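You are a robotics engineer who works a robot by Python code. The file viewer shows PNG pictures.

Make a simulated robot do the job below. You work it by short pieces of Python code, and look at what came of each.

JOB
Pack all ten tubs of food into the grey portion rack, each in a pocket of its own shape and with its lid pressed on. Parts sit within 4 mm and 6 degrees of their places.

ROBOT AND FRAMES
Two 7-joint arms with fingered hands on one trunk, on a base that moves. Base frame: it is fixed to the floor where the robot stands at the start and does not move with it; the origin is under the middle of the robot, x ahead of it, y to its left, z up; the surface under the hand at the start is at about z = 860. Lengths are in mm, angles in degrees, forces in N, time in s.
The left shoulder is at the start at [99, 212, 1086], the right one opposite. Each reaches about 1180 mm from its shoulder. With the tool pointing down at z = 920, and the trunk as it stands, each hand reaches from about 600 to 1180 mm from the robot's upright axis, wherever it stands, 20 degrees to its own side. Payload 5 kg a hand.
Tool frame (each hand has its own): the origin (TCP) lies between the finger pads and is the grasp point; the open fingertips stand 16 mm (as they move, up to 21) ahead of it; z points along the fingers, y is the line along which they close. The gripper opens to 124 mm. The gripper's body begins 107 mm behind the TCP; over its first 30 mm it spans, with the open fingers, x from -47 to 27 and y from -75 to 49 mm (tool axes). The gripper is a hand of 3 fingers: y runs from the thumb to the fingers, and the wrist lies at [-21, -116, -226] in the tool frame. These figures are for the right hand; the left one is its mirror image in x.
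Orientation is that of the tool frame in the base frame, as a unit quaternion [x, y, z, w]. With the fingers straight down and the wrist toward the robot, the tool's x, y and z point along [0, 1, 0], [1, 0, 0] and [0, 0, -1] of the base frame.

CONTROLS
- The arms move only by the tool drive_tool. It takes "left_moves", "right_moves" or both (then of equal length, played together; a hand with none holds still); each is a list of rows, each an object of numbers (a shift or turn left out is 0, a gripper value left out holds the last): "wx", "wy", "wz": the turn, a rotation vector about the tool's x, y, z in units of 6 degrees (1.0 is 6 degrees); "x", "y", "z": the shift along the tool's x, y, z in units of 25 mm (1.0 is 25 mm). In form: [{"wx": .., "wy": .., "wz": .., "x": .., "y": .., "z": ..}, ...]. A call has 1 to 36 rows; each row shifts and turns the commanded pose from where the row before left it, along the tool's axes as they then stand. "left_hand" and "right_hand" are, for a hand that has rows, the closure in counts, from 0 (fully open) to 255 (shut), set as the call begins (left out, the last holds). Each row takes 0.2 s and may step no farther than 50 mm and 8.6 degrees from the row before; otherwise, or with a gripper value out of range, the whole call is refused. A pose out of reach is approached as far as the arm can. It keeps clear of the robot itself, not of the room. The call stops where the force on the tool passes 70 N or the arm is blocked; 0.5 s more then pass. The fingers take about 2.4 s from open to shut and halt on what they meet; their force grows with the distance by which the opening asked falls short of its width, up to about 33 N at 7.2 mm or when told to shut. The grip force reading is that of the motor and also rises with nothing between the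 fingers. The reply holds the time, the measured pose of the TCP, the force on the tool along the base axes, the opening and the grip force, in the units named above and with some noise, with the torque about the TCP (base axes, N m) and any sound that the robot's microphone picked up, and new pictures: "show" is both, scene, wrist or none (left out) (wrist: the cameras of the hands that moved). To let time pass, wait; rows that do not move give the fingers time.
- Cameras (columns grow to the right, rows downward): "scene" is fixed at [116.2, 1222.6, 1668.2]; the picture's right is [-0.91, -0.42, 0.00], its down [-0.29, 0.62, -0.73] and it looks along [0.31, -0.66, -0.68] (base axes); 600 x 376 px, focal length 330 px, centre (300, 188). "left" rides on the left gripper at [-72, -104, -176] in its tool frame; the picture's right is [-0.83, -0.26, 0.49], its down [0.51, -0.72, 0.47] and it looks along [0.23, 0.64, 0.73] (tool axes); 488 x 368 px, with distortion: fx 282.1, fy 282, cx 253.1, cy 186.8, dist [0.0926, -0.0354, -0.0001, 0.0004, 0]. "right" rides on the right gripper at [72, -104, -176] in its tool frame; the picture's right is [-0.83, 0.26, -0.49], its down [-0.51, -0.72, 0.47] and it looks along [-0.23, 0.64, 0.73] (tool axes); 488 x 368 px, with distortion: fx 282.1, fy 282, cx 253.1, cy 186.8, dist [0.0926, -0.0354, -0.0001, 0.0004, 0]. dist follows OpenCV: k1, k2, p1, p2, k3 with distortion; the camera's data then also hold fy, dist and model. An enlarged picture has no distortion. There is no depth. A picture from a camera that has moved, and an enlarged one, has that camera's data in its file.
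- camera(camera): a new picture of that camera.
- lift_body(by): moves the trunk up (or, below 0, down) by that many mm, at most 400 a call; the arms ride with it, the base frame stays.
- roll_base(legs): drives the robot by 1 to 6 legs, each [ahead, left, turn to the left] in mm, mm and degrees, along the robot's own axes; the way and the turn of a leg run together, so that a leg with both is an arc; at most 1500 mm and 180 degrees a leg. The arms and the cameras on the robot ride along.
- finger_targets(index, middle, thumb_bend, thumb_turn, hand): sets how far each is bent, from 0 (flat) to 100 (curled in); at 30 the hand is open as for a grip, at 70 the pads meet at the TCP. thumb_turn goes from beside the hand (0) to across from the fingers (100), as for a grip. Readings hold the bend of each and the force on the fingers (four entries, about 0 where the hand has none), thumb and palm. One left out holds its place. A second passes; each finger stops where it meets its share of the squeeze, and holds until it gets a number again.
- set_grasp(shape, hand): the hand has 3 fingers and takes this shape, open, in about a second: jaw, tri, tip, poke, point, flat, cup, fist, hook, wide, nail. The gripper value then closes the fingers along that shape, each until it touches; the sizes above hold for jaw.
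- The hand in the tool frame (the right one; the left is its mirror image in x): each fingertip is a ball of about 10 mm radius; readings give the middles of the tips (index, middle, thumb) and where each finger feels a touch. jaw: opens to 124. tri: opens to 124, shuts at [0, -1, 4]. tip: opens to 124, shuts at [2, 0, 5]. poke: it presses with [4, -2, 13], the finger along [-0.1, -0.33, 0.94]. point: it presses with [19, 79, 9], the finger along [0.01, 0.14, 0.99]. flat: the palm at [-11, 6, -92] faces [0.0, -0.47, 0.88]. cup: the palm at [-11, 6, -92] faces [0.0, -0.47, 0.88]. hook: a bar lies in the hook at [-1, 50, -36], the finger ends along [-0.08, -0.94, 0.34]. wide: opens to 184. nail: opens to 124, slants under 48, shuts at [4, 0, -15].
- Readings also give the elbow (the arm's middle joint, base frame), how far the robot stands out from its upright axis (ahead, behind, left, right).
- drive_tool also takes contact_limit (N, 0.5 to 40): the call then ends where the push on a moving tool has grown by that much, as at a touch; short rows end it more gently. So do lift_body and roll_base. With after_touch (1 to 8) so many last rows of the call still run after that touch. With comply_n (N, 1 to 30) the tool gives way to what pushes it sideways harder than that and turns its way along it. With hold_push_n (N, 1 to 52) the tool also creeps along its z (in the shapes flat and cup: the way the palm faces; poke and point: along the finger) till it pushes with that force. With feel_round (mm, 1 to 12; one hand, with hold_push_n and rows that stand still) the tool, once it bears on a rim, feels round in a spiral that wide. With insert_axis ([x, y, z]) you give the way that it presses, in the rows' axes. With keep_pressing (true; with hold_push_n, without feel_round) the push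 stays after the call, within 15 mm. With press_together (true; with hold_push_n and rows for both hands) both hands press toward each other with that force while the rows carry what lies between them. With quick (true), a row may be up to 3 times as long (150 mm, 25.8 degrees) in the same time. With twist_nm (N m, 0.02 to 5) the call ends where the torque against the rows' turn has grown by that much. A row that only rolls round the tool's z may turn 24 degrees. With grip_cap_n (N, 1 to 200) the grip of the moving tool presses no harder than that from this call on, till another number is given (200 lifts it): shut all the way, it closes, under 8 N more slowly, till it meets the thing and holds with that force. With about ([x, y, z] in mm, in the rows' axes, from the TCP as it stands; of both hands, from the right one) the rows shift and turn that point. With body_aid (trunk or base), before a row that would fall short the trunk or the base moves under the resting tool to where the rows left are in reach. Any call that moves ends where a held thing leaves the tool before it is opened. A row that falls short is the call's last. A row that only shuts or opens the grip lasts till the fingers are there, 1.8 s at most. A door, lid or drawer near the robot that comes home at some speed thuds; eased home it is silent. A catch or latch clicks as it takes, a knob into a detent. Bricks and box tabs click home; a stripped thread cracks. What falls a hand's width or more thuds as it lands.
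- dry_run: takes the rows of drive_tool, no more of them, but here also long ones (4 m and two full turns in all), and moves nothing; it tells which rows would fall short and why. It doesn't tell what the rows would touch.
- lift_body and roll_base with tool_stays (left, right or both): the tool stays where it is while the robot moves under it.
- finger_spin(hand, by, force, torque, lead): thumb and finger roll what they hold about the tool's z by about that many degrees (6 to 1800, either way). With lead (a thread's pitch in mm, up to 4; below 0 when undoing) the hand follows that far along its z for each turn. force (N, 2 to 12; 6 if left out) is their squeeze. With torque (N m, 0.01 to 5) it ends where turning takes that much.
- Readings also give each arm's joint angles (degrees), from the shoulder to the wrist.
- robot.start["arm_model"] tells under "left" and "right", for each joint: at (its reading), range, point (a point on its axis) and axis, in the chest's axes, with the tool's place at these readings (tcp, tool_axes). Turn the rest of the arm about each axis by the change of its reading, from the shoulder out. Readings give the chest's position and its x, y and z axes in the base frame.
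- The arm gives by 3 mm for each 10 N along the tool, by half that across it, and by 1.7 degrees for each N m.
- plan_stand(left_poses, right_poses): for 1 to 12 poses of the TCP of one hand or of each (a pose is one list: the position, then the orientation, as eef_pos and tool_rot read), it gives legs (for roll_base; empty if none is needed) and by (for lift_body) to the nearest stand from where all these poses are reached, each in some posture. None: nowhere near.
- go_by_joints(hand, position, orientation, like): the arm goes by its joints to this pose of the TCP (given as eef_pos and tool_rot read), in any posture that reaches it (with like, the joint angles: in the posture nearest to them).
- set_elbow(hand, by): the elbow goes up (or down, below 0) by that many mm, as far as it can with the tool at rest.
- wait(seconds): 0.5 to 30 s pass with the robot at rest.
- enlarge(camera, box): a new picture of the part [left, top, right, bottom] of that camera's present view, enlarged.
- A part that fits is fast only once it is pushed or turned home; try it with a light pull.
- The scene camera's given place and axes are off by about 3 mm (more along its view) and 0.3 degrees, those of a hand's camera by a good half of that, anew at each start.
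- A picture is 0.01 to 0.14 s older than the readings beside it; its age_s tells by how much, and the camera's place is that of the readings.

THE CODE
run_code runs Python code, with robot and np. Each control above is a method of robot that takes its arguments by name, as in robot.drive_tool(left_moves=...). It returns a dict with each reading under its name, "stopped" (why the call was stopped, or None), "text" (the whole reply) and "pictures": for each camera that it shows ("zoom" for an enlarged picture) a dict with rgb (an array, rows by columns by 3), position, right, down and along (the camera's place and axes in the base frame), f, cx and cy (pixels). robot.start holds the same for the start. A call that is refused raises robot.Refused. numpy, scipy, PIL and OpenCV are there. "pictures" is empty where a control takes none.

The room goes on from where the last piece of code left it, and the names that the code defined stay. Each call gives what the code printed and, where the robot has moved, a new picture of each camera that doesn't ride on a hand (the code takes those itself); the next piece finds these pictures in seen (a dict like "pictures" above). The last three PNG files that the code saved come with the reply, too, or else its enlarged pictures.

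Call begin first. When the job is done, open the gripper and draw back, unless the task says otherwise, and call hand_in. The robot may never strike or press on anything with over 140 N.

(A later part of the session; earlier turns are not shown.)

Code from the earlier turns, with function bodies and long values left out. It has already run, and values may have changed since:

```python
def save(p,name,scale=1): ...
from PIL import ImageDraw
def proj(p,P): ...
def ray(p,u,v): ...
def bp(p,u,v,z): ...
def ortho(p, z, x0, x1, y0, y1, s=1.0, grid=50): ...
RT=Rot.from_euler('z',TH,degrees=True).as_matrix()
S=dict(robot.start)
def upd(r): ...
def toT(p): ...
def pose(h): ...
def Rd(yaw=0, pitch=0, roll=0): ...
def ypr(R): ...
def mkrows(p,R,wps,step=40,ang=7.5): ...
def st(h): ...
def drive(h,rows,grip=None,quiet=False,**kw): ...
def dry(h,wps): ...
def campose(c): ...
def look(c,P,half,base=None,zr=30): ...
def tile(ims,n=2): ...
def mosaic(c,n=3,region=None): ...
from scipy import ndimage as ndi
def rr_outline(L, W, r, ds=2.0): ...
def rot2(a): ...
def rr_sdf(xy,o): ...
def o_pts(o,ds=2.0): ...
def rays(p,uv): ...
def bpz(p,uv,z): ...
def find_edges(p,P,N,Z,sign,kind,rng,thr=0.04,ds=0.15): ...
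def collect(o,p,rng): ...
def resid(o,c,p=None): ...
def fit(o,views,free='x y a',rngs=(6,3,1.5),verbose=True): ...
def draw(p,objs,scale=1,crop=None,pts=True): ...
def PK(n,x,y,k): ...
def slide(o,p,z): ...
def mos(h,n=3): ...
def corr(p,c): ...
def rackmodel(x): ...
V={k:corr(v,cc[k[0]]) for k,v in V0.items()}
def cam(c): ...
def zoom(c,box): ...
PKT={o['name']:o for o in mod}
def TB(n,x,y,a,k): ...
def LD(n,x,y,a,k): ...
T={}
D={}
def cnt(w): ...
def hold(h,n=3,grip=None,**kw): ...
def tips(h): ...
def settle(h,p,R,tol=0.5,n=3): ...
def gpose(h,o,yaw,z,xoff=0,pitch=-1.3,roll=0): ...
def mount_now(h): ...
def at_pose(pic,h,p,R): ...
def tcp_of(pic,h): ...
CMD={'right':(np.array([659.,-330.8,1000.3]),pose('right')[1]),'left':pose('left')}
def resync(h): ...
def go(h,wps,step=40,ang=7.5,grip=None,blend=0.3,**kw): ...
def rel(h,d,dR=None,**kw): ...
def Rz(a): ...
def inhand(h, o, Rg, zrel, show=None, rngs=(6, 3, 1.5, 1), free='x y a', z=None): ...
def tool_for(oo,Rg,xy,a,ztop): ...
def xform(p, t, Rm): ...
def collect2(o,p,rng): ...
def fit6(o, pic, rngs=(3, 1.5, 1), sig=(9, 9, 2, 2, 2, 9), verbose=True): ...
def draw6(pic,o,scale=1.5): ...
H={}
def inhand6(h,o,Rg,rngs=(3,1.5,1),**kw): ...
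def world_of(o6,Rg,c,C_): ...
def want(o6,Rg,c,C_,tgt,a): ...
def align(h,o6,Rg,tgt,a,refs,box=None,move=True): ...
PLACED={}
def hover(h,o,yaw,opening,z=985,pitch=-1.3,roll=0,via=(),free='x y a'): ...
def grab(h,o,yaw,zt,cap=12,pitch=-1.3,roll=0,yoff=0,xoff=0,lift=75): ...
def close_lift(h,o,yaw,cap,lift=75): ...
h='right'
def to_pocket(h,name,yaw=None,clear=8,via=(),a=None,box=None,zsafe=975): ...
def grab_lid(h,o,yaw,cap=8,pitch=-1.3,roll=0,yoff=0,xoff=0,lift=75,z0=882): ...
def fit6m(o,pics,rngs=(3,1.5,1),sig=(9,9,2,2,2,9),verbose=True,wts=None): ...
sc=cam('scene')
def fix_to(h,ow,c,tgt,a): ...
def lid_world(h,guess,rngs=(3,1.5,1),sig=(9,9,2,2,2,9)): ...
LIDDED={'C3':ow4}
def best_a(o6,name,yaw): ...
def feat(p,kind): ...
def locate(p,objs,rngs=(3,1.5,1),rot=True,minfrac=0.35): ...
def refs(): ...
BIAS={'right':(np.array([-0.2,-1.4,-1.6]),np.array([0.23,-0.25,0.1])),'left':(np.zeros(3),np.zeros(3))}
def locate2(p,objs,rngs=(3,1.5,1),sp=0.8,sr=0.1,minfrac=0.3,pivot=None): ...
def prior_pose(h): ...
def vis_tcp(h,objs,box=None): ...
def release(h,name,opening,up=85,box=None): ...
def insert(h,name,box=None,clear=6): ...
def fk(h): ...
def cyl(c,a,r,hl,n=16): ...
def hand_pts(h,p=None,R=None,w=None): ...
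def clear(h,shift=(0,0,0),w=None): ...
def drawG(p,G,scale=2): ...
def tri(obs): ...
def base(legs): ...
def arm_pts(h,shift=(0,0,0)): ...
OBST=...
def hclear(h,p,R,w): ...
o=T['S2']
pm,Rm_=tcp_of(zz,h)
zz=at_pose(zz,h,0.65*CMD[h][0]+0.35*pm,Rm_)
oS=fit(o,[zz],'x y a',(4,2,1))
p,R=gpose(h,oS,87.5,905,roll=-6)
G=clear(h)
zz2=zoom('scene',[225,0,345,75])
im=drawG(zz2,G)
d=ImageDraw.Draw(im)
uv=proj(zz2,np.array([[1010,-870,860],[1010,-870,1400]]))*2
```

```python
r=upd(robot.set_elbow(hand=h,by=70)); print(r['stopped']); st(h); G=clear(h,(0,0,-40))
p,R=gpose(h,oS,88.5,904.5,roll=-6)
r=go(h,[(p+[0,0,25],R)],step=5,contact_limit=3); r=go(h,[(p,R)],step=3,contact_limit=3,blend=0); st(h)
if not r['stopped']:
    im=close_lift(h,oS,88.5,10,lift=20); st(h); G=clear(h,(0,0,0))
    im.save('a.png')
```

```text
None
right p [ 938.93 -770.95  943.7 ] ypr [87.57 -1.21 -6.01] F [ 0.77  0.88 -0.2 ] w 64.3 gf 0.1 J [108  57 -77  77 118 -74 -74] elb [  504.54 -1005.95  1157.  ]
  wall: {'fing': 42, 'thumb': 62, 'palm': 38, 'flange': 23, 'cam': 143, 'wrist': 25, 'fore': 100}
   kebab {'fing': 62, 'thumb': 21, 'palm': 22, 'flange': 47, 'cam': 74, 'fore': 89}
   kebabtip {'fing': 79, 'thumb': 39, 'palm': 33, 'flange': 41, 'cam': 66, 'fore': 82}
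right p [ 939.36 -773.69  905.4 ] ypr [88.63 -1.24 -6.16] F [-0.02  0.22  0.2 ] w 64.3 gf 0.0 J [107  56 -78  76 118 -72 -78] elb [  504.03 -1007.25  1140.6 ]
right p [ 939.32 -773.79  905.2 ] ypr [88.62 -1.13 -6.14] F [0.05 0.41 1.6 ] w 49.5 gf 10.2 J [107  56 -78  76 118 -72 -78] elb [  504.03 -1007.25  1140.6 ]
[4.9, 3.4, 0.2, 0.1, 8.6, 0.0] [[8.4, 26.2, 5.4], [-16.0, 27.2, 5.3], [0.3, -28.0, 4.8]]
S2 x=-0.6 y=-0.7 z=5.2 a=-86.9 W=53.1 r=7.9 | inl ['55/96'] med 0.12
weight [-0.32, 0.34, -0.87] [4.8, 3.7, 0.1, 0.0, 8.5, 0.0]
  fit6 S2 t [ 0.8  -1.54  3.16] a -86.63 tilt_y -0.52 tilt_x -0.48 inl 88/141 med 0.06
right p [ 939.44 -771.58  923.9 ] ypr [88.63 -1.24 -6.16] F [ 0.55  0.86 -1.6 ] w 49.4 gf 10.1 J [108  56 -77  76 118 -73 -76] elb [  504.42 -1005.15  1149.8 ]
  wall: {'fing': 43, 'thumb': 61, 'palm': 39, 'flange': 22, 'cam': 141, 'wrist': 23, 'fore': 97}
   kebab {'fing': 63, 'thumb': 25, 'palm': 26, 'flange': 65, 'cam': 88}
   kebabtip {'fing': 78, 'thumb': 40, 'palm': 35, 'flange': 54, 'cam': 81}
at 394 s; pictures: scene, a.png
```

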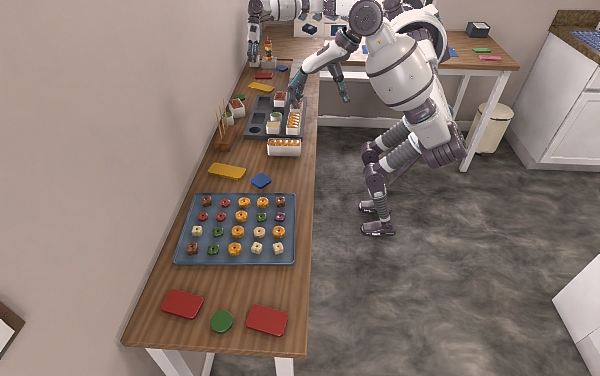

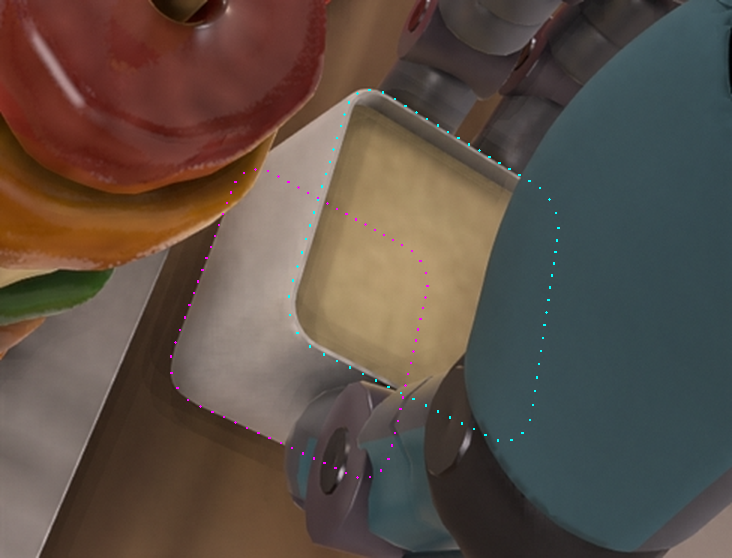

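```python
p,R=CMD[h]
go(h,[((937,-770,1020),R)],step=12); go(h,[((915,-640,1030),R)],step=15); st(h)
go(h,[((800,-540,1030),Rd(45,-1.3,-6))],step=25,ang=5)
base([[-100,170,0]]); st(h)
im=to_pocket(h,'B3',0,a=best_a(H[h]['o'],'B3',0),zsafe=988)
ok,ims=insert(h,'B3')
if ok: ims.append(release(h,'B3',60))
tile([im]+ims).save('b.png')
```

```text
right p [ 915.79 -640.62 1029.9 ] ypr [88.39 -1.39 -6.06] F [-0.57 -0.1  -0.9 ] w 50.0 gf 9.9 J [114  52 -75  88 114 -73 -57] elb [ 531.62 -985.09 1179.2 ]
base None [  32.05 -248.2 ] 0.3000000000000007 [740.0, 272.0, 765.0, 676.0]
right p [ 699.91 -370.1  1030.8 ] ypr [45.22 -1.37 -6.04] F [ 0.19 -0.07 -1.  ] w 49.2 gf 9.8 J [119  58 -83 123  74 -62  23] elb [ 403.24 -839.62 1206.2 ]
right p [ 740.52 -241.55  986.4 ] ypr [-3.67 -0.84 -6.2 ] F [ 0.17  0.15 -1.1 ] w 49.1 gf 10.3 J [118  30 -87 115  51 -96  83] elb [ 545.49 -665.2  1189.9 ]
  fit6 S2 t [ 0.61 -1.33  2.93] a -86.83 tilt_y -0.47 tilt_x -0.34 inl 95/142 med 0.04
  fit6 S2 t [ 0.62 -1.31  2.93] a -86.78 tilt_y -0.44 tilt_x -0.39 inl 92/142 med 0.07
  vis: ['A1', 'A2', 'B3', 'rack'] med 0.09 corr [-0.85 -0.09  0.06 -0.02  0.    0.02]
  obj at [ 740.27 -242.06  942.37] err [-0.86 -0.06  1.07] rot fix [ 0.19  0.43 -0.27] move [ 0.85  0.07 -1.06] vis-cmd [-1.05 -1.49 -1.54]
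STOPPED: stopped in row 21 (right hand): the force on the tool changed by as much as was asked; the commanded pose now lies on the row's line, as far along as the tool got
down 27.2 (floor at ~26)
right p [ 741.98 -238.9   912.7 ] ypr [-3.21 -0.45 -5.9 ] F [0.17 0.15 0.5 ] w 50.9 gf 10.3 J [113  30 -91 114  45 -92  85] elb [ 542.14 -666.36 1150.7 ]
[0.15, -0.46, 0.57]
59.4 [0.0, 0.0, 0.0, 0.1, 0.2, 0.0] [0.4, 0.0, 1.02]
  vis: ['A1', 'A2', 'A3', 'rack'] med 0.10 corr [-1.74  1.43 -0.36  0.02  0.04  0.1 ]
S2 x=740.5 y=-240.6 z=916.0 a=89.6 W=53.1 r=7.9 | inl ['90/96'] med 0.15
  off pocket -0.6 1.4
S2 x=740.0 y=-240.2 z=917.2 a=89.7 W=53.1 r=7.9 | inl ['90/96'] med 0.07
at 420 s; pictures: scene, b.png
```

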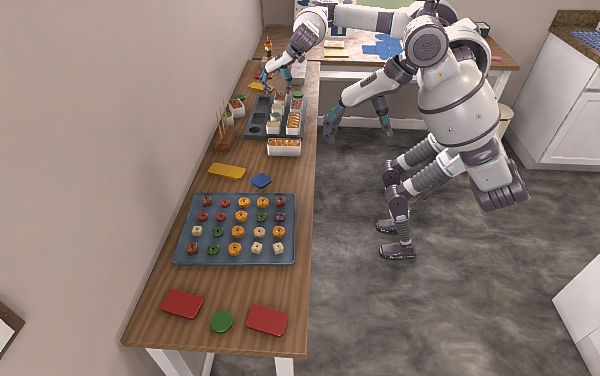

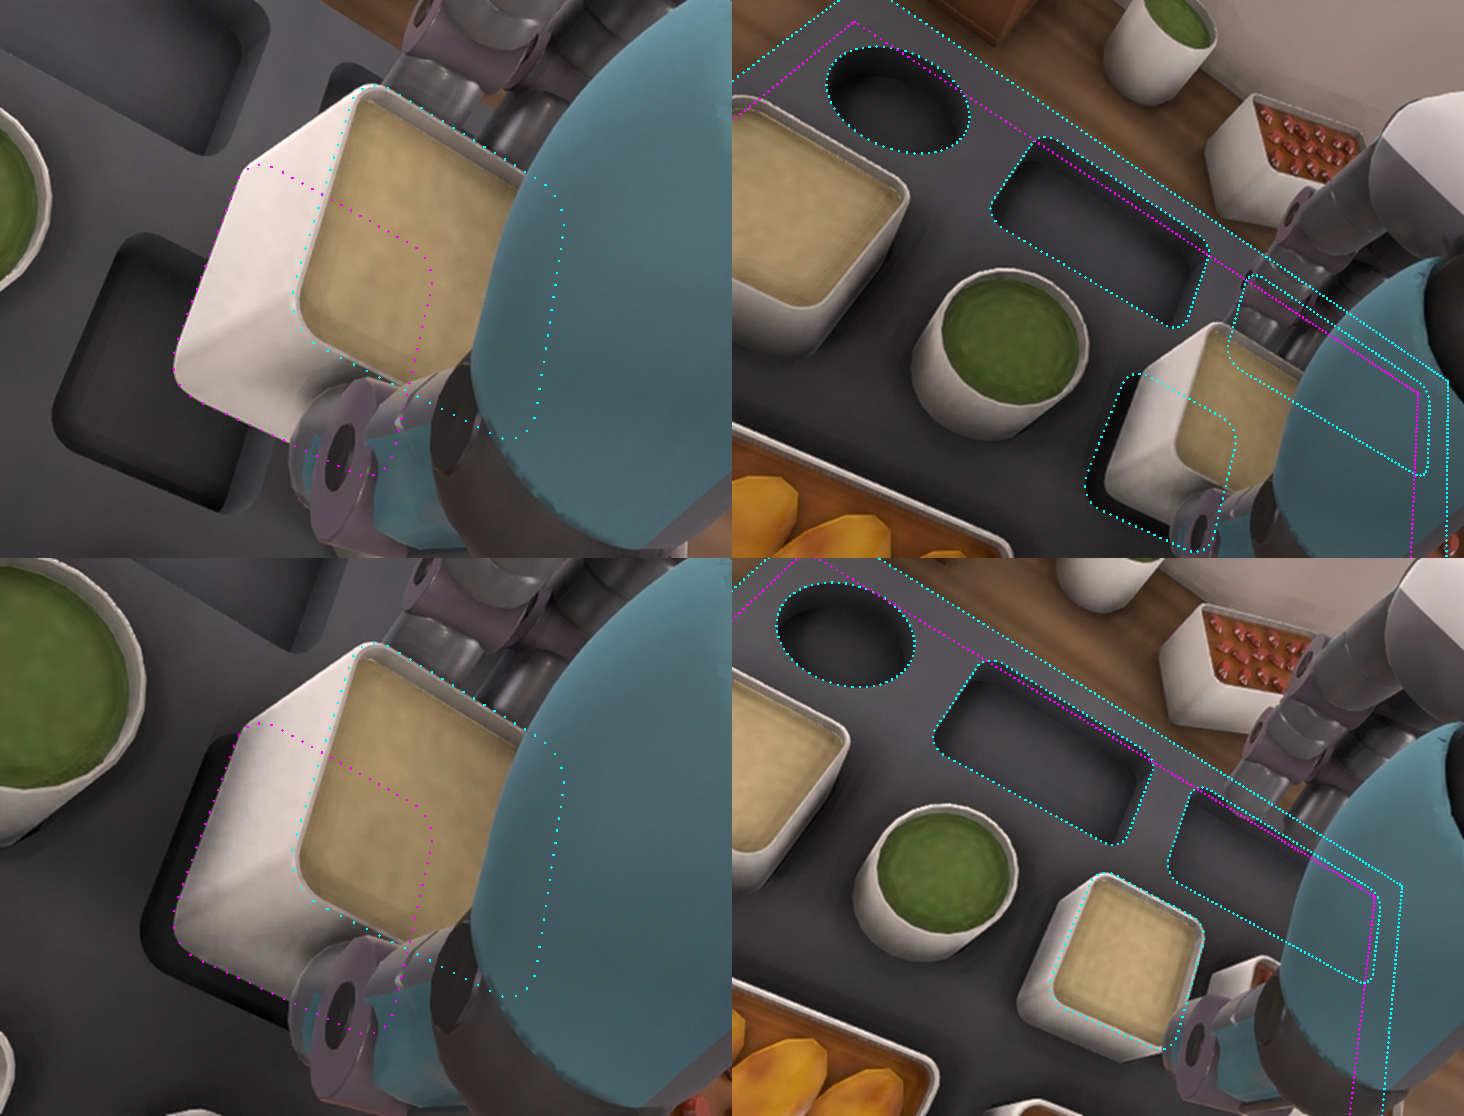

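```python
for n,yaw in[('D1',94.3),('D1',-85.7),('B2',59.2),('Y2',66.7)]:
    p,R=gpose(h,D[n],yaw,876); print(n,yaw,hclear(h,p,R,74),dry(h,[((760,-480,1080),Rd(yaw/2,-1.3)),(p+[0,0,150],R),(p,R)]).split('\n')[0])
o,im1=hover(h,D['Y2'],66.7,76,z=955,via=[((780,-400,1000),Rd(35,-1.3))])
zz=look(h,(o['x'],o['y'],871),75,zr=11); pm,Rm_=tcp_of(zz,h); zz=at_pose(zz,h,CMD[h][0],Rm_)
oo=fit(o,[zz],'x y a L W r h',(3,1.5,1)); oo=fit(dict(oo,h=11.7),[zz],'x y a L W r',(1.5,1))
tile([im1,draw(zz,[oo],1.5)]).save('a.png')
```

```text
D1 94.3 {'wall': 66, 'wristc': 109, 'kebab': ('flange', 30), 'kebabtip': ('flange', 30)} every row is in reach
D1 -85.7 {'wall': 42, 'wristc': 165, 'kebab': ('fing', 48), 'kebabtip': ('fing', 65)} every row is in reach
B2 59.2 {'wall': 163, 'wristc': 272, 'kebab': ('palm', 28), 'kebabtip': ('palm', 44)} every row is in reach
Y2 66.7 {'wall': 88, 'wristc': 175} every row is in reach
right p [ 864.67 -519.19  952.6 ] ypr [66.88 -1.61 -0.21] F [0.43 0.26 0.4 ] w 75.5 gf 0.0 J [109  52 -76  81 108 -64 -44] elb [ 431.83 -814.09 1149.4 ]
Y2 x=864.7 y=-519.8 z=871.7 a=-23.1 L=136.4 W=60.5 r=11.6 h=11.7 | inl ['129/184'] med 0.12
Y2 x=1320.7 y=-717.0 z=871.7 a=-23.1 L=1129.4 W=64.1 r=12.3 h=0.3 | inl ['129/982'] med 0.08
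Y2 x=1327.6 y=-718.4 z=871.7 a=-23.1 L=1142.8 W=61.0 r=12.2 h=11.7 | inl ['131/1194'] med 0.04
at 423 s; pictures: scene, a.png
```

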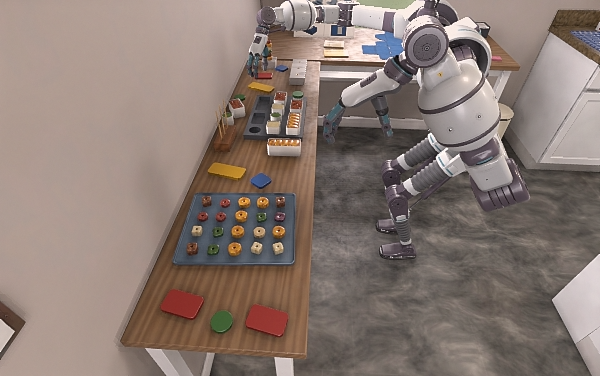

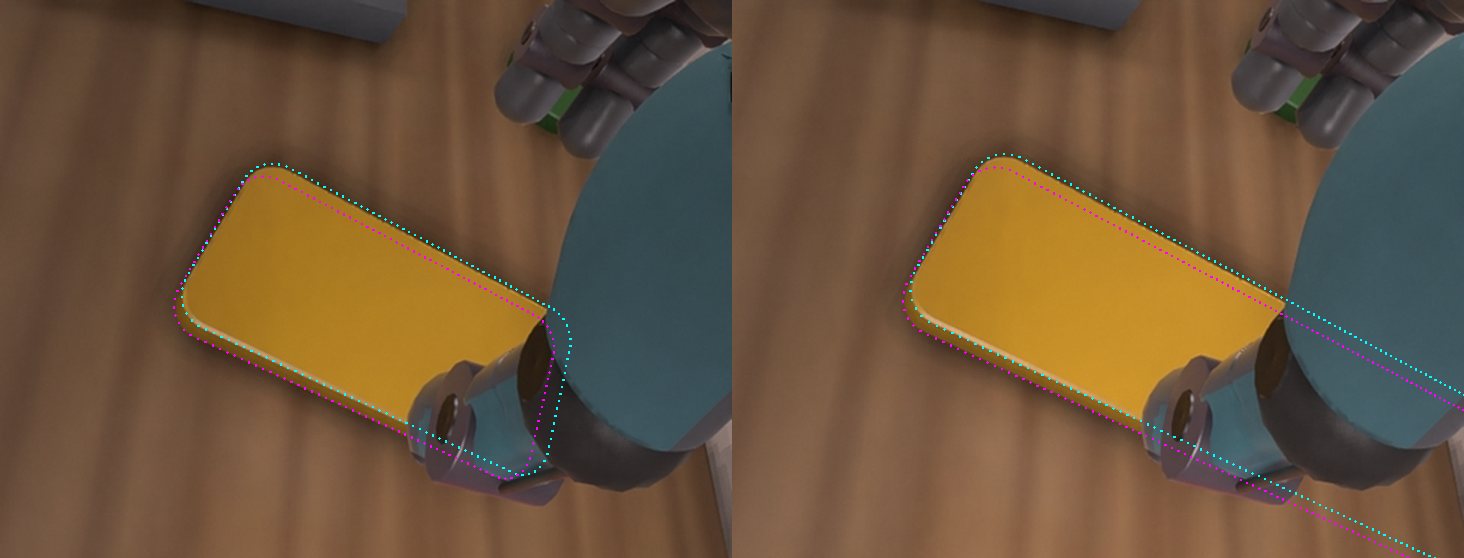

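```python
_feat2=feat
def feat(p,kind):
    if kind.endswith('L'):
        key='_h'+kind
        if key not in p:
            im=p['rgb'].astype(np.float32); R_,G_,B_=im[...,0],im[...,1],im[...,2]
            f={'yellowL':(0.35*R_+0.65*G_-B_)/50,'redL':(R_-1.5*G_+0.5*B_)/50,'blueL':(B_-0.5*R_-0.5*G_)/40,'greenL':(G_-0.6*R_-0.4*B_)/25}[kind]
            f=ndi.gaussian_filter(f,0.6); f[ndi.binary_dilation(p['rgb'].sum(2)==0,iterations=4)]=np.nan; p[key]=f
        return p[key]
    return _feat2(p,kind)
_collect=collect
def collect(o,p,rng):
    if o['mode']=='lid' and o['col']!='grey' and rng<=1.5:
        o=dict(o,col=o['col']+'L')
    return _collect(o,p,rng)
for v_ in list(V.values()):
    for k in('yellow','red','blue','green'): feat(v_,k); feat(v_,k+'L')
for n,vs in dict(Y2=['r9','r8'],D1=['r9','r10'],B2=['r9','r10'],G2=['r9','r10'],G1=['r3','r8']).items():
    for k in vs:
        fit(dict(D[n],z=870.4,h=11.7),[V[k]],'x y a L W r',(3,2,1.2,1))
```

```text
Y2 x=865.4 y=-521.4 z=870.4 a=-23.3 L=136.2 W=60.0 r=11.6 h=11.7 | inl ['184/184'] med 0.01
Y2 x=864.9 y=-521.0 z=870.4 a=-23.2 L=136.0 W=60.0 r=11.3 h=11.7 | inl ['184/184'] med 0.03
D1 x=874.9 y=-661.4 z=870.4 a=4.2 L=97.8 W=59.8 r=11.2 h=11.7 | inl ['142/142'] med 0.07
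D1 x=873.4 y=-660.1 z=870.4 a=4.5 L=97.5 W=59.2 r=10.9 h=11.7 | inl ['142/142'] med 0.09
B2 x=783.3 y=-771.0 z=870.4 a=-30.9 W=60.3 r=11.4 h=11.7 | inl ['108/108'] med 0.08
B2 x=782.4 y=-769.7 z=870.4 a=-30.7 W=60.0 r=11.4 h=11.7 | inl ['104/104'] med 0.07
G2 x=762.0 y=-637.1 z=870.4 a=4.0 W=53.8 r=10.0 h=11.7 | inl ['84/84'] med 0.06
G2 x=760.9 y=-636.5 z=870.4 a=4.0 W=53.4 r=10.0 h=11.7 | inl ['80/80'] med 0.09
G1 x=953.6 y=-402.9 z=870.4 a=0.0 W=53.1 r=10.0 h=11.7 | inl ['80/80'] med 0.12
G1 x=953.6 y=-403.6 z=870.4 a=0.0 W=53.3 r=10.0 h=11.7 | inl ['80/80'] med 0.05
at 423 s; pictures: none, as the robot has not moved
```

```python
LDIM={'M':dict(L=97.9,W=59.9,r=11.3),'L':dict(L=136.0,W=59.9,r=11.3),'S':dict(W=59.9,r=11.3),'R':dict(W=53.4)}
for d_ in D.values(): d_.update(LDIM[d_['kind']])
o.update(LDIM['L'])
_xform=xform
def xform(p,t,Rm):
    if '_pre' not in p:
        for k in('yellow','red','blue','green'): feat(p,k); feat(p,k+'L')
        p['_pre']=1
    return _xform(p,t,Rm)
im2=grab_lid(h,o,o['a']+90,cap=8)
im2.save('a.png')
```

```text
STOPPED: stopped in row 13 (right hand): the force on the tool changed by as much as was asked; the commanded pose now lies on the row's line, as far along as the tool got
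right p [ 863.33 -518.24  875.1 ] ypr [67.   -0.8   0.01] F [ 0.89 -0.46  1.5 ] w 78.7 gf 0.0 J [104  52 -77  80 107 -60 -47] elb [ 427.98 -805.28 1120.7 ]
tips [870.88 871.78 870.31]
right p [ 863.31 -518.55  875.  ] ypr [66.99 -0.8   0.13] F [ 0.49 -0.94  1.9 ] w 54.4 gf 7.8 J [104  52 -77  80 107 -60 -47] elb [ 427.98 -805.28 1120.7 ]
[5.0, 3.2, 0.1, 0.0, 9.8, 0.1] [[8.9, 27.7, 5.0], [-15.7, 27.2, 4.7], [1.3, -34.9, 6.0]]
Y2 x=-4.2 y=-2.8 z=-3.4 a=-90.6 L=136.0 W=59.9 r=11.3 h=11.7 | inl ['95/180'] med 0.19
weight [-0.2, -0.16, -0.32] [4.8, 3.2, 0.0, 0.1, 8.0, 0.1]
  fit6 Y2 t [-2.6  -2.99 -5.86] a -89.91 tilt_y 0.70 tilt_x 2.20 inl 94/180 med 0.06
at 435 s; pictures: scene, a.png
```

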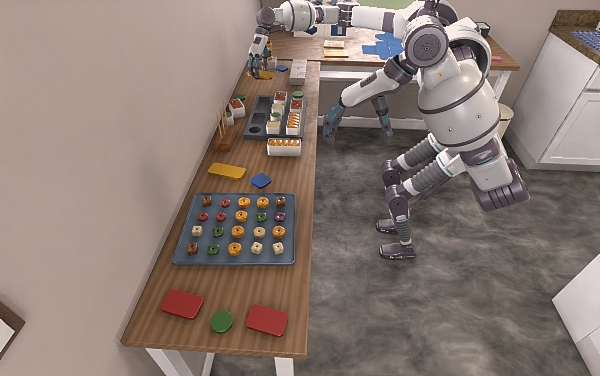

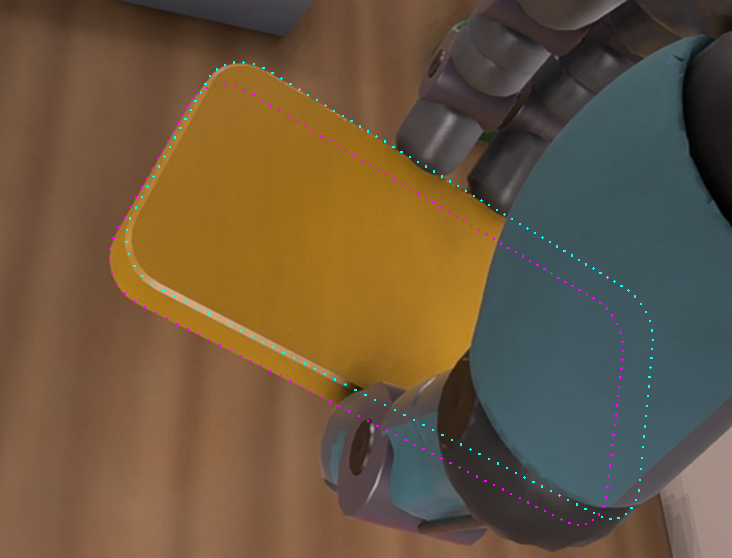

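```python
ZRIM=916.5
def lid_to(h,name,yaw=0,via=(),up=45):
    o6,Rg=H[h]['o'],H[h]['Rg']; tb=PLACED[name]
    if o6.get('round'): a=o6['a']+yaw
    else:
        per=90 if o6.get('sq') else 180; a=tb['a']+per*round((o6['a']+yaw-tb['a'])/per)
    pt,Rt=tool_for(o6,Rg,(tb['x'],tb['y']),a,ZRIM+11.7+up)
    go(h,list(via)+[(pt-BIAS[h][0],Rt)],step=30,ang=6); hold(h,2); st(h)
def lid_measure(h,name,scene=True):
    o6,Rg=H[h]['o'],H[h]['Rg']; tb=PLACED[name]
    c,C_,z2=vis_tcp(h,refs()+[v for k,v in LIDDED.items() if 0])
    tw,Rw=world_of(o6,Rg,c,C_); b=at_pose(cam(h),h,c,C_)
    hl=max(36,o6.get('L',60)/2+4)
    pic=at_pose(look(h,tw,(36,hl),base=b,zr=tw[2]-ZRIM+3),h,c,C_)
    pics=[pic]; wts=[1]
    if scene: zsc=look('scene',tw,(40,hl),sc,50); pics.append(zsc); wts.append(0.5)
    ow=fit6m(dict(o6,x=tw[0],y=tw[1],z=tw[2],Rm=Rw),pics,rngs=(3,2,1.2,1),wts=wts,sig=(3,3,1.5,2,2,9))
    t1=fit(dict(tb,z=ZRIM),[pic],'x y a',(2.5,1.5,1)); t1.pop('_C')
    if scene: t2=fit(dict(tb,z=ZRIM),[zsc],'x y',(3,2)); t2.pop('_C')
    print('  earlier',round(tb['x'],1),round(tb['y'],1),round(tb['a'],1))
    A=C_@Rg.T; H[h]['o']=dict(o6,t6=A.T@(ow['t6']-c),Rm=A.T@ow['Rm']); H[h]['o'].update(zip('xyz',H[h]['o']['t6']))
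    print('  in hand',H[h]['o']['t6'])
    im=[draw(pic,[t1],1.5),draw6(pic,ow)]
    if scene: im+=[draw(zsc,[t1],2).crop((250,100,980,650)),draw6(zsc,ow,2).crop((250,100,980,650))]
    return ow,t1,c,im
go(h,[((760,-400,985),Rd(30,-0.8))],step=30)
base([[-20,150,0]])
lid_to(h,'C1',0)
ow,t1,c,im=lid_measure(h,'C1'); tile(im).save('a.png')
```

```text
base None [  9.29 -96.33] 0.5 [811.0, 272.0, 765.0, 672.0]
right p [ 661.54 -127.9   981.7 ] ypr [-0.62 -0.92  0.08] F [-0.28 -0.43 -0.9 ] w 53.8 gf 7.6 J [114  40 -84 127  50 -92  85] elb [ 482.35 -588.15 1171.5 ]
  vis: ['A1', 'A2', 'rack'] med 0.10 corr [-0.41 -1.04 -0.32 -0.    0.02 -0.05]
  fit6m Y2 t [ 658.68 -131.77  974.  ] a -90.71 tilt_y -0.45 tilt_x -0.45 ['82/180 0.11', '135/180 0.13']
L2 x=659.5 y=-129.4 z=916.5 a=89.3 L=129.0 W=53.1 r=7.9 | inl ['62/172'] med 0.09
L2 x=659.2 y=-130.0 z=916.5 a=89.5 L=129.0 W=53.1 r=7.9 | inl ['108/172'] med 0.29
  earlier 659.9 -130.1 89.5
  in hand [-3.05 -3.   -5.02]
at 441 s; pictures: scene, a.png
```

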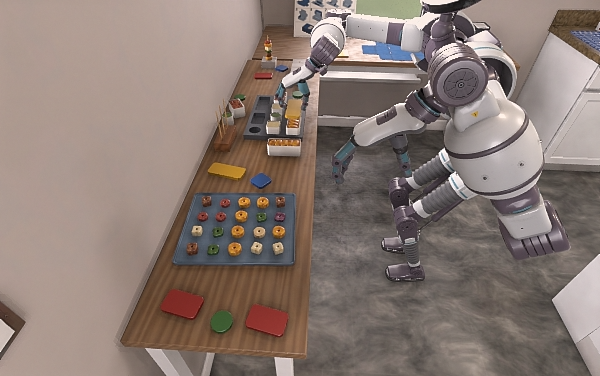

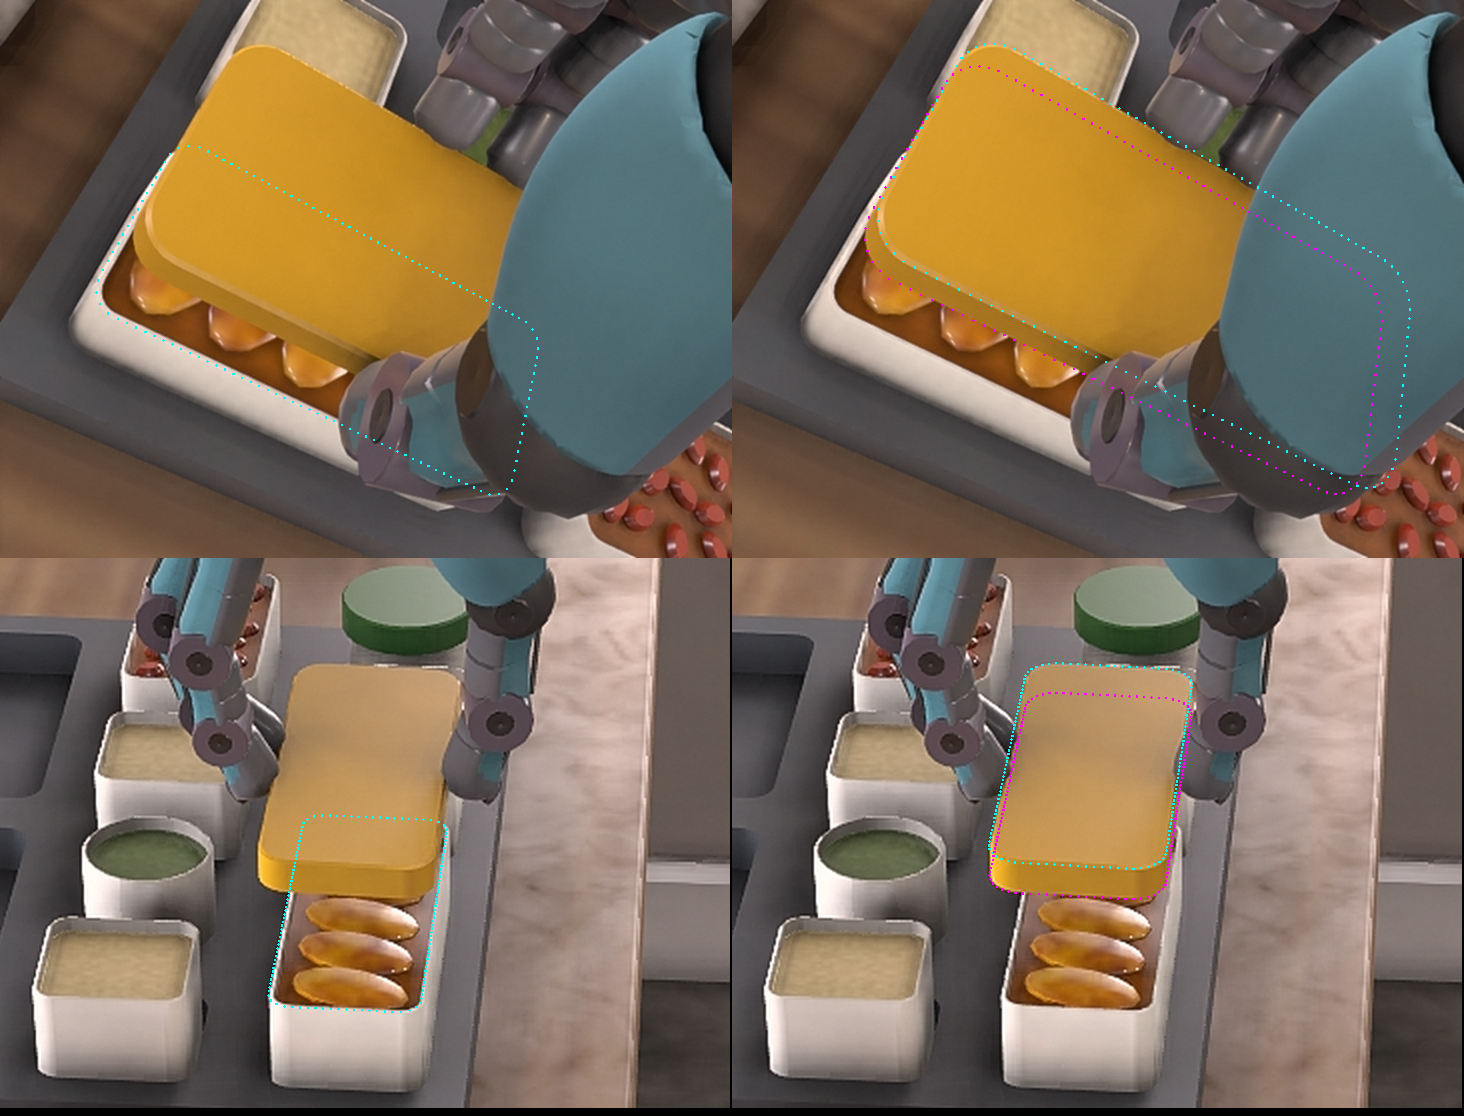

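```python
def near_a(a,ref,per): return a+per*round((ref-a)/per)
def steps_down(h,n,fmax,dz=1.0,log=None):
    out=[]
    for i in range(n):
        v=CMD[h][1].T@np.array([0,0,-dz])/25
        r=drive(h,[dict(x=v[0],y=v[1],z=v[2]),{},{}]); CMD[h]=(CMD[h][0]+[0,0,-dz],CMD[h][1])
        F=RT.T@np.array(S[h+'_mean force']); out.append(F)
        if F[2]>fmax or r['stopped']: break
    print('  Fz',np.array(out)[:,2].round(1),'last',out[-1]); return np.array(out)
def lid_down(h,name,ow,t1,c,w1=0.6):
    tb=PLACED[name]; xy=w1*np.array([t1['x'],t1['y']])+(1-w1)*np.array([tb['x'],tb['y']])
    a=None if ow.get('round') else near_a(0.5*(t1['a']+tb['a']),ow['a'],90 if ow.get('sq') else 180)
    fix_to(h,ow,c,(xy[0],xy[1],ow['z']),a)
    r=rel(h,(0,0,ZRIM+11.7+2-ow['z']),step=4,contact_limit=3,quiet=True)
    if r['stopped']: return None
    H[h]['z0']=CMD[h][0][2]
    return steps_down(h,18,6.5)
F=lid_down(h,'C1',ow,t1,c); print('travel',H[h]['z0']-pose(h)[0][2])
ow2,c,ims=lid_world(h,dict(ow,x=t1['x'],y=t1['y'],z=919.5,Rm=Rz(ow['a'])),rngs=(4,2,1.2,1)); tile(ims).save('a.png')
```

```text
move [ 1.    2.08 -0.  ] rot [0.45 0.45 0.12]
  Fz [-0.2 -0.9 -0.2  0.1  0.   0.7  0.2  0.2  0.2  1.1 -0.   0.3  0.4  2.9  4.5  4.5  6.   7.7] last [-0.23 -0.58  7.67]
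travel 13.867921635030143
  vis: ['A1', 'rack'] med 0.18 corr [ 1.08 -0.91  2.13  0.01 -0.11 -0.04]
  fit6m Y2 t [ 660.68 -129.62  917.98] a -90.11 tilt_y 2.52 tilt_x 0.74 ['89/180 0.07', '83/180 0.49']
at 457 s; pictures: scene, a.png
```

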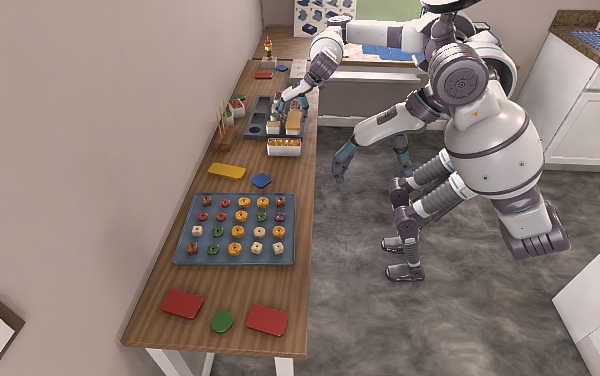

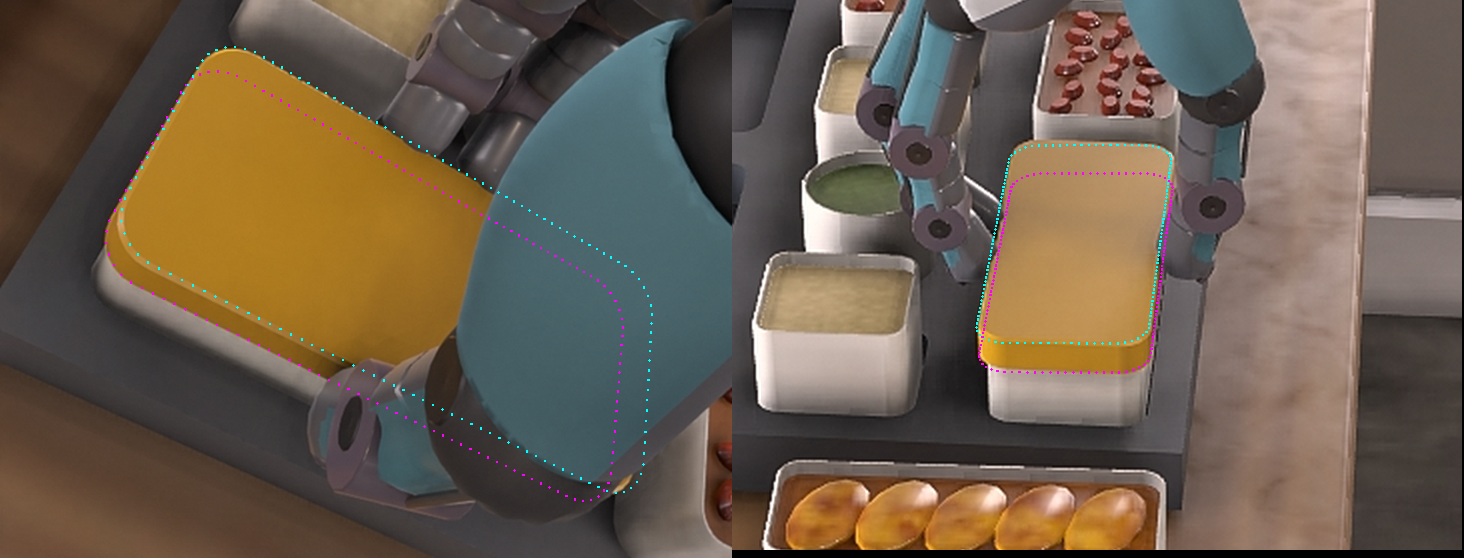

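```python
def pull_test(h,up=5):
    # unload, then lift a little; the tub's weight shows if the lid holds it
    for i in range(20):
        r=rel(h,(0,0,2),quiet=True); hold(h,3)
        if S[h+'_mean force'][2]<1.0: break
    rel(h,(0,0,up+2),step=2,quiet=True); upd(robot.wait(seconds=2)); w=-S[h+'_mean force'][2]; print('  pull: bears %.2f N'%w)
    r=rel(h,(0,0,-(up+8)),step=1,contact_limit=4,quiet=True); hold(h,3); print('  back down',S[h+'_mean force'])
    return w
hold(h,3,255,grip_cap_n=15); F=steps_down(h,12,17); print(S[h+'_finger forces'],S[h+'_grip_width'],'travel',H[h]['z0']-pose(h)[0][2])
w=pull_test(h)
```

```text
Fz [ 9.9 10.8 12.1 14.  13.8 15.7 16.1 17.7] last [ 0.02 -1.37 17.72]
[10.5, 5.4, 0.0, 0.0, 15.8, 0.0] 53.8 travel 15.26792163503012
  !! off target [0.46 0.56 8.93] [ 0.13 -0.12  0.24]
  !! off target [0.5  0.66 7.23] [ 0.13 -0.12  0.24]
  !! off target [0.46 0.56 5.43] [ 0.22 -0.06  0.24]
  pull: bears 2.54 N
STOPPED: stopped in row 11 (right hand): the force on the tool changed by as much as was asked; the commanded pose now lies on the row's line, as far along as the tool got
  back down [-0.08, -0.15, 0.7]
at 477 s; pictures: scene
```

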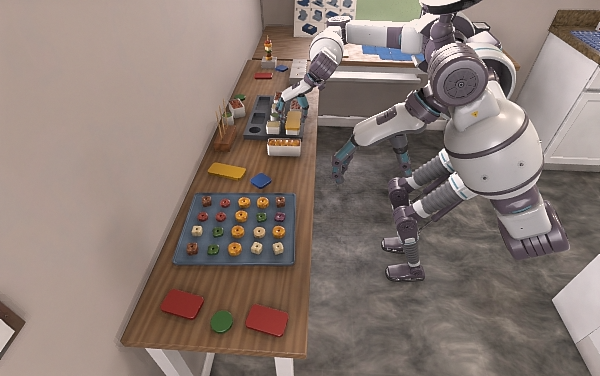

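```python
def lid_release(h,name,ow,opening=62,up=70):
    ft=np.array(S[h+'_fingertips']); yc=0.5*(0.5*(ft[0,1]+ft[1,1])+ft[2,1])
    p,R=CMD[h]; drive(h,[dict(y=yc/25),{},{}],cnt(opening),quiet=True); CMD[h]=(p+R[:,1]*yc,R)
    print('  open',S[h+'_grip_width'],S[h+'_finger forces'],'shift %.1f'%yc)
    r=rel(h,(0,0,18),step=3,contact_limit=3,quiet=True)
    if r['stopped']: return None
    rel(h,(0,0,up-18),step=25,quiet=True)
    tb=PLACED[name]; g=dict(ow,x=tb['x'],y=tb['y'],z=919.2,Rm=Rz(ow['a']))
    o4,c,ims=lid_world(h,g,rngs=(3,2,1.2,1),sig=(3,3,3,2,2,9)); LIDDED[name]=o4
    P_=PKT[name]; print('  lid off pocket %.1f %.1f top %.1f'%(o4['x']-P_['x'],o4['y']-P_['y'],o4['z']))
    return ims
ims=lid_release(h,'C1',ow); tile(ims).save('a.png')
```

```text
open 61.9 [0.0, 0.0, 0.0, 0.0, 0.0, 0.1] shift -3.3
  vis: ['A1', 'rack'] med 0.10 corr [ 0.4  -0.59  0.66 -0.01 -0.04 -0.02]
  fit6m Y2 t [ 658.46 -129.19  919.05] a -89.97 tilt_y 0.51 tilt_x 0.25 ['128/180 0.04', '174/180 0.18']
  lid off pocket -1.0 0.9 top 919.1
at 481 s; pictures: scene, a.png
```

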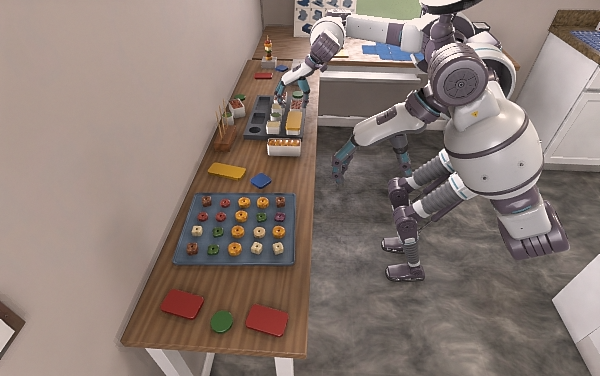

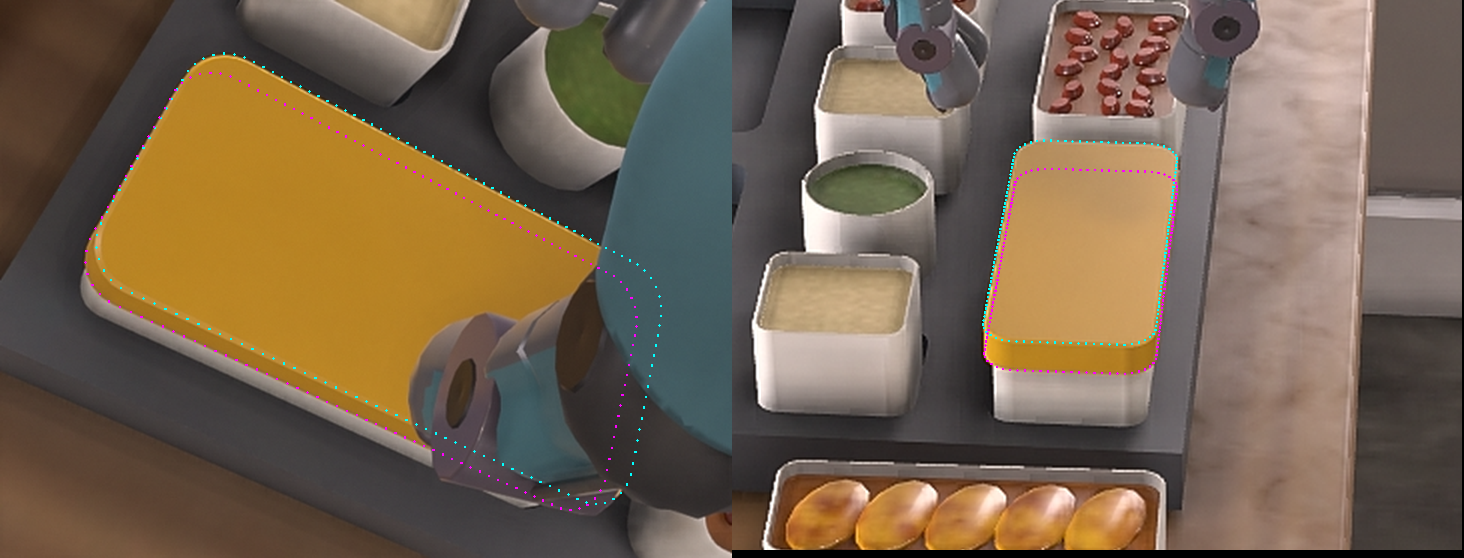

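```python
o=T['M2']
for yaw,w,pitch,roll in[(-61.2,103,-1.3,0),(-61.2,103,-1.3,4),(28.8,62,-1.3,0),(28.8,62,-6,-8)]:
    p,R=gpose(h,o,yaw,904.5,pitch=pitch,roll=roll); print(yaw,roll,hclear(h,p,R,w),dry(h,[((800,-280,1010),R),(p+[0,0,90],R),(p,R)]).split('\n')[0])
p,R=gpose(h,o,-61.2,904.5,roll=4)
go(h,[((760,-260,1010),Rd(-20,-1.3)),(p+[-70,0,90],R)],grip=cnt(103),step=25,ang=6); st(h)
G=clear(h,(70,0,0)); G=clear(h,(70,0,-90))
zz=look(h,(o['x'],o['y'],909),55,zr=10); pm,Rm_=tcp_of(zz,h); zz=at_pose(zz,h,0.65*CMD[h][0]+0.35*pm,Rm_)
oM=fit(o,[zz],'x y a',(4,2,1)); oM.pop('_C')
tile([draw(zz,[oM],1.5),draw(cam(h),[oM],1.5)]).save('b.png')
```

```text
-61.2 0 {'wall': 9, 'wristc': 146, 'sk1': ('cam', 52)} every row is in reach
-61.2 4 {'wall': 12, 'wristc': 160, 'sk1': ('cam', 59)} every row is in reach
28.8 0 {'wall': -8, 'wristc': 168} every row is in reach
28.8 -8 {'wall': -1, 'wristc': 199} every row is in reach
right p [ 870.83 -263.94  992.5 ] ypr [-60.97  -1.04   3.82] F [-1.47 -0.18 -0.2 ] w 101.4 gf 0.1 J [ 118   32  -85   90   52 -108  113] elb [ 516.48 -532.03 1186.3 ]
  wall: {'fing': 12, 'thumb': 68, 'palm': 32, 'flange': 84, 'cam': 44, 'wrist': 96, 'fore': 138}
  wall: {'fing': 12, 'thumb': 68, 'palm': 32, 'flange': 84, 'cam': 44, 'wrist': 96, 'fore': 138}
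   sk1 {'cam': 59}
M2 x=937.9 y=-264.6 z=909.5 a=118.7 L=91.0 W=53.1 r=7.9 | inl ['134/134'] med 0.23
at 484 s; pictures: scene, b.png
```

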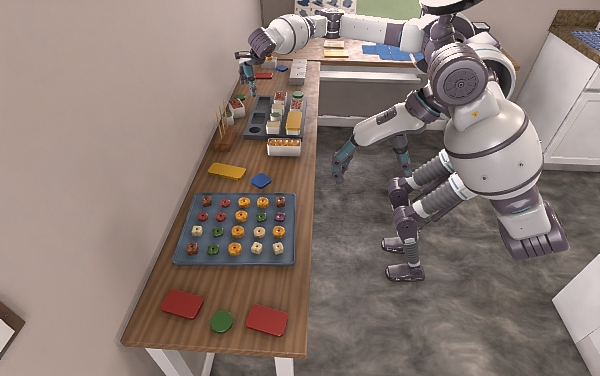

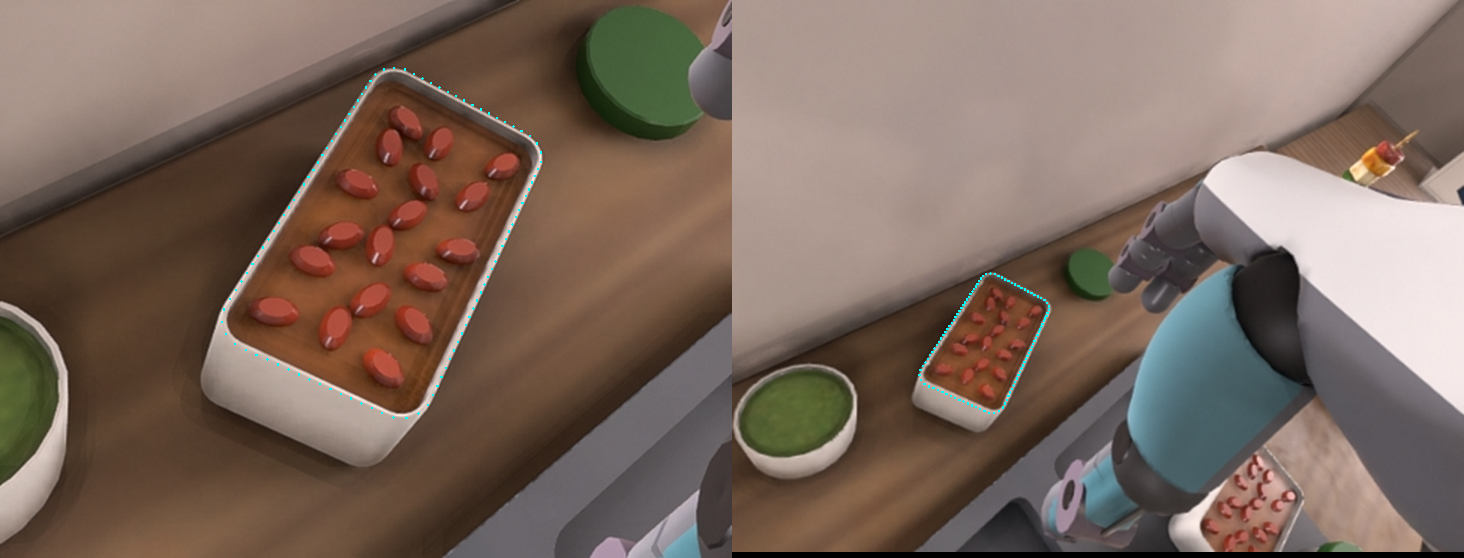

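```python
def halves(o):
    P,_=o_pts(dict(o,x=0,y=0)); return np.maximum(np.abs(P).max(0)+5,36)
def inhand(h,o,Rg,zrel,show=None,rngs=(6,3,1.5,1),free='x y a',z=None):
    b=at_pose(cam(h),h,(0,0,0),Rg); z=look(h,(0,0,zrel),halves(o),base=b,zr=15)
    pic=at_pose(z,h,(0,0,0),Rg); return fit(dict(o,z=zrel),[pic],free,rngs),pic
def inhand6(h,o,Rg,rngs=(3,1.5,1),**kw):
    b=at_pose(cam(h),h,(0,0,0),Rg); z=look(h,(0,0,o['z']),halves(o),base=b,zr=o.get('hb',12)*0.6)
    pic=at_pose(z,h,(0,0,0),Rg); return fit6(o,pic,rngs,**kw),pic
yaw=oM['a']-180
p,R=gpose(h,oM,yaw,904.5,roll=3,xoff=0)
r=go(h,[(p+[0,0,60],R)],step=5,contact_limit=3); st(h); clear(h,(0,0,-60))
if not r['stopped']:
    im2=grab(h,oM,yaw,904.5,cap=11,roll=3,lift=85)
    rel(h,(-110,0,5),step=15); st(h)
    im2.save('a.png')
```

```text
right p [ 940.58 -264.1   964.6 ] ypr [-61.39  -1.39   3.52] F [ 0.61  0.19 -0.4 ] w 101.4 gf 0.0 J [ 116   26  -86   75   49 -102  107] elb [ 537.12 -485.13 1173.3 ]
  wall: {'fing': 12, 'thumb': 68, 'palm': 33, 'flange': 84, 'cam': 43, 'wrist': 95, 'fore': 146}
   sk1 {'cam': 58}
right p [ 940.7  -264.36  906.5 ] ypr [-61.23  -1.26   2.96] F [0.01 1.39 0.1 ] w 101.4 gf 0.0 J [113  26 -87  74  47 -98 109] elb [ 537.41 -483.85 1146.3 ]
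right p [ 940.75 -264.49  906.1 ] ypr [-61.22  -1.11   2.9 ] F [-0.48 -0.67 -0.1 ] w 86.0 gf 10.4 J [113  26 -87  74  47 -98 109] elb [ 537.41 -483.85 1146.3 ]
[7.1, 3.2, 0.0, 0.0, 9.9, 0.0] [[8.6, 45.9, 4.8], [-14.8, 45.9, 4.8], [-1.1, -46.0, 3.4]]
M2 x=-0.3 y=-0.4 z=4.9 a=180.2 L=91.0 W=53.1 r=7.9 | inl ['72/134'] med 0.09
weight [-0.31, 0.38, -2.08] [6.5, 3.1, 0.0, 0.0, 9.7, 0.1]
  fit6 M2 t [ 1.04 -1.59  2.12] a -179.22 tilt_y -0.70 tilt_x 0.93 inl 122/197 med 0.04
right p [ 829.7 -263.4  995.7] ypr [-61.48  -1.2    3.11] F [-0.15  0.17 -2.  ] w 88.6 gf 11.1 J [ 127   35  -96   97   61 -106  121] elb [ 508.17 -548.86 1236.6 ]
at 500 s; pictures: scene, a.png
```

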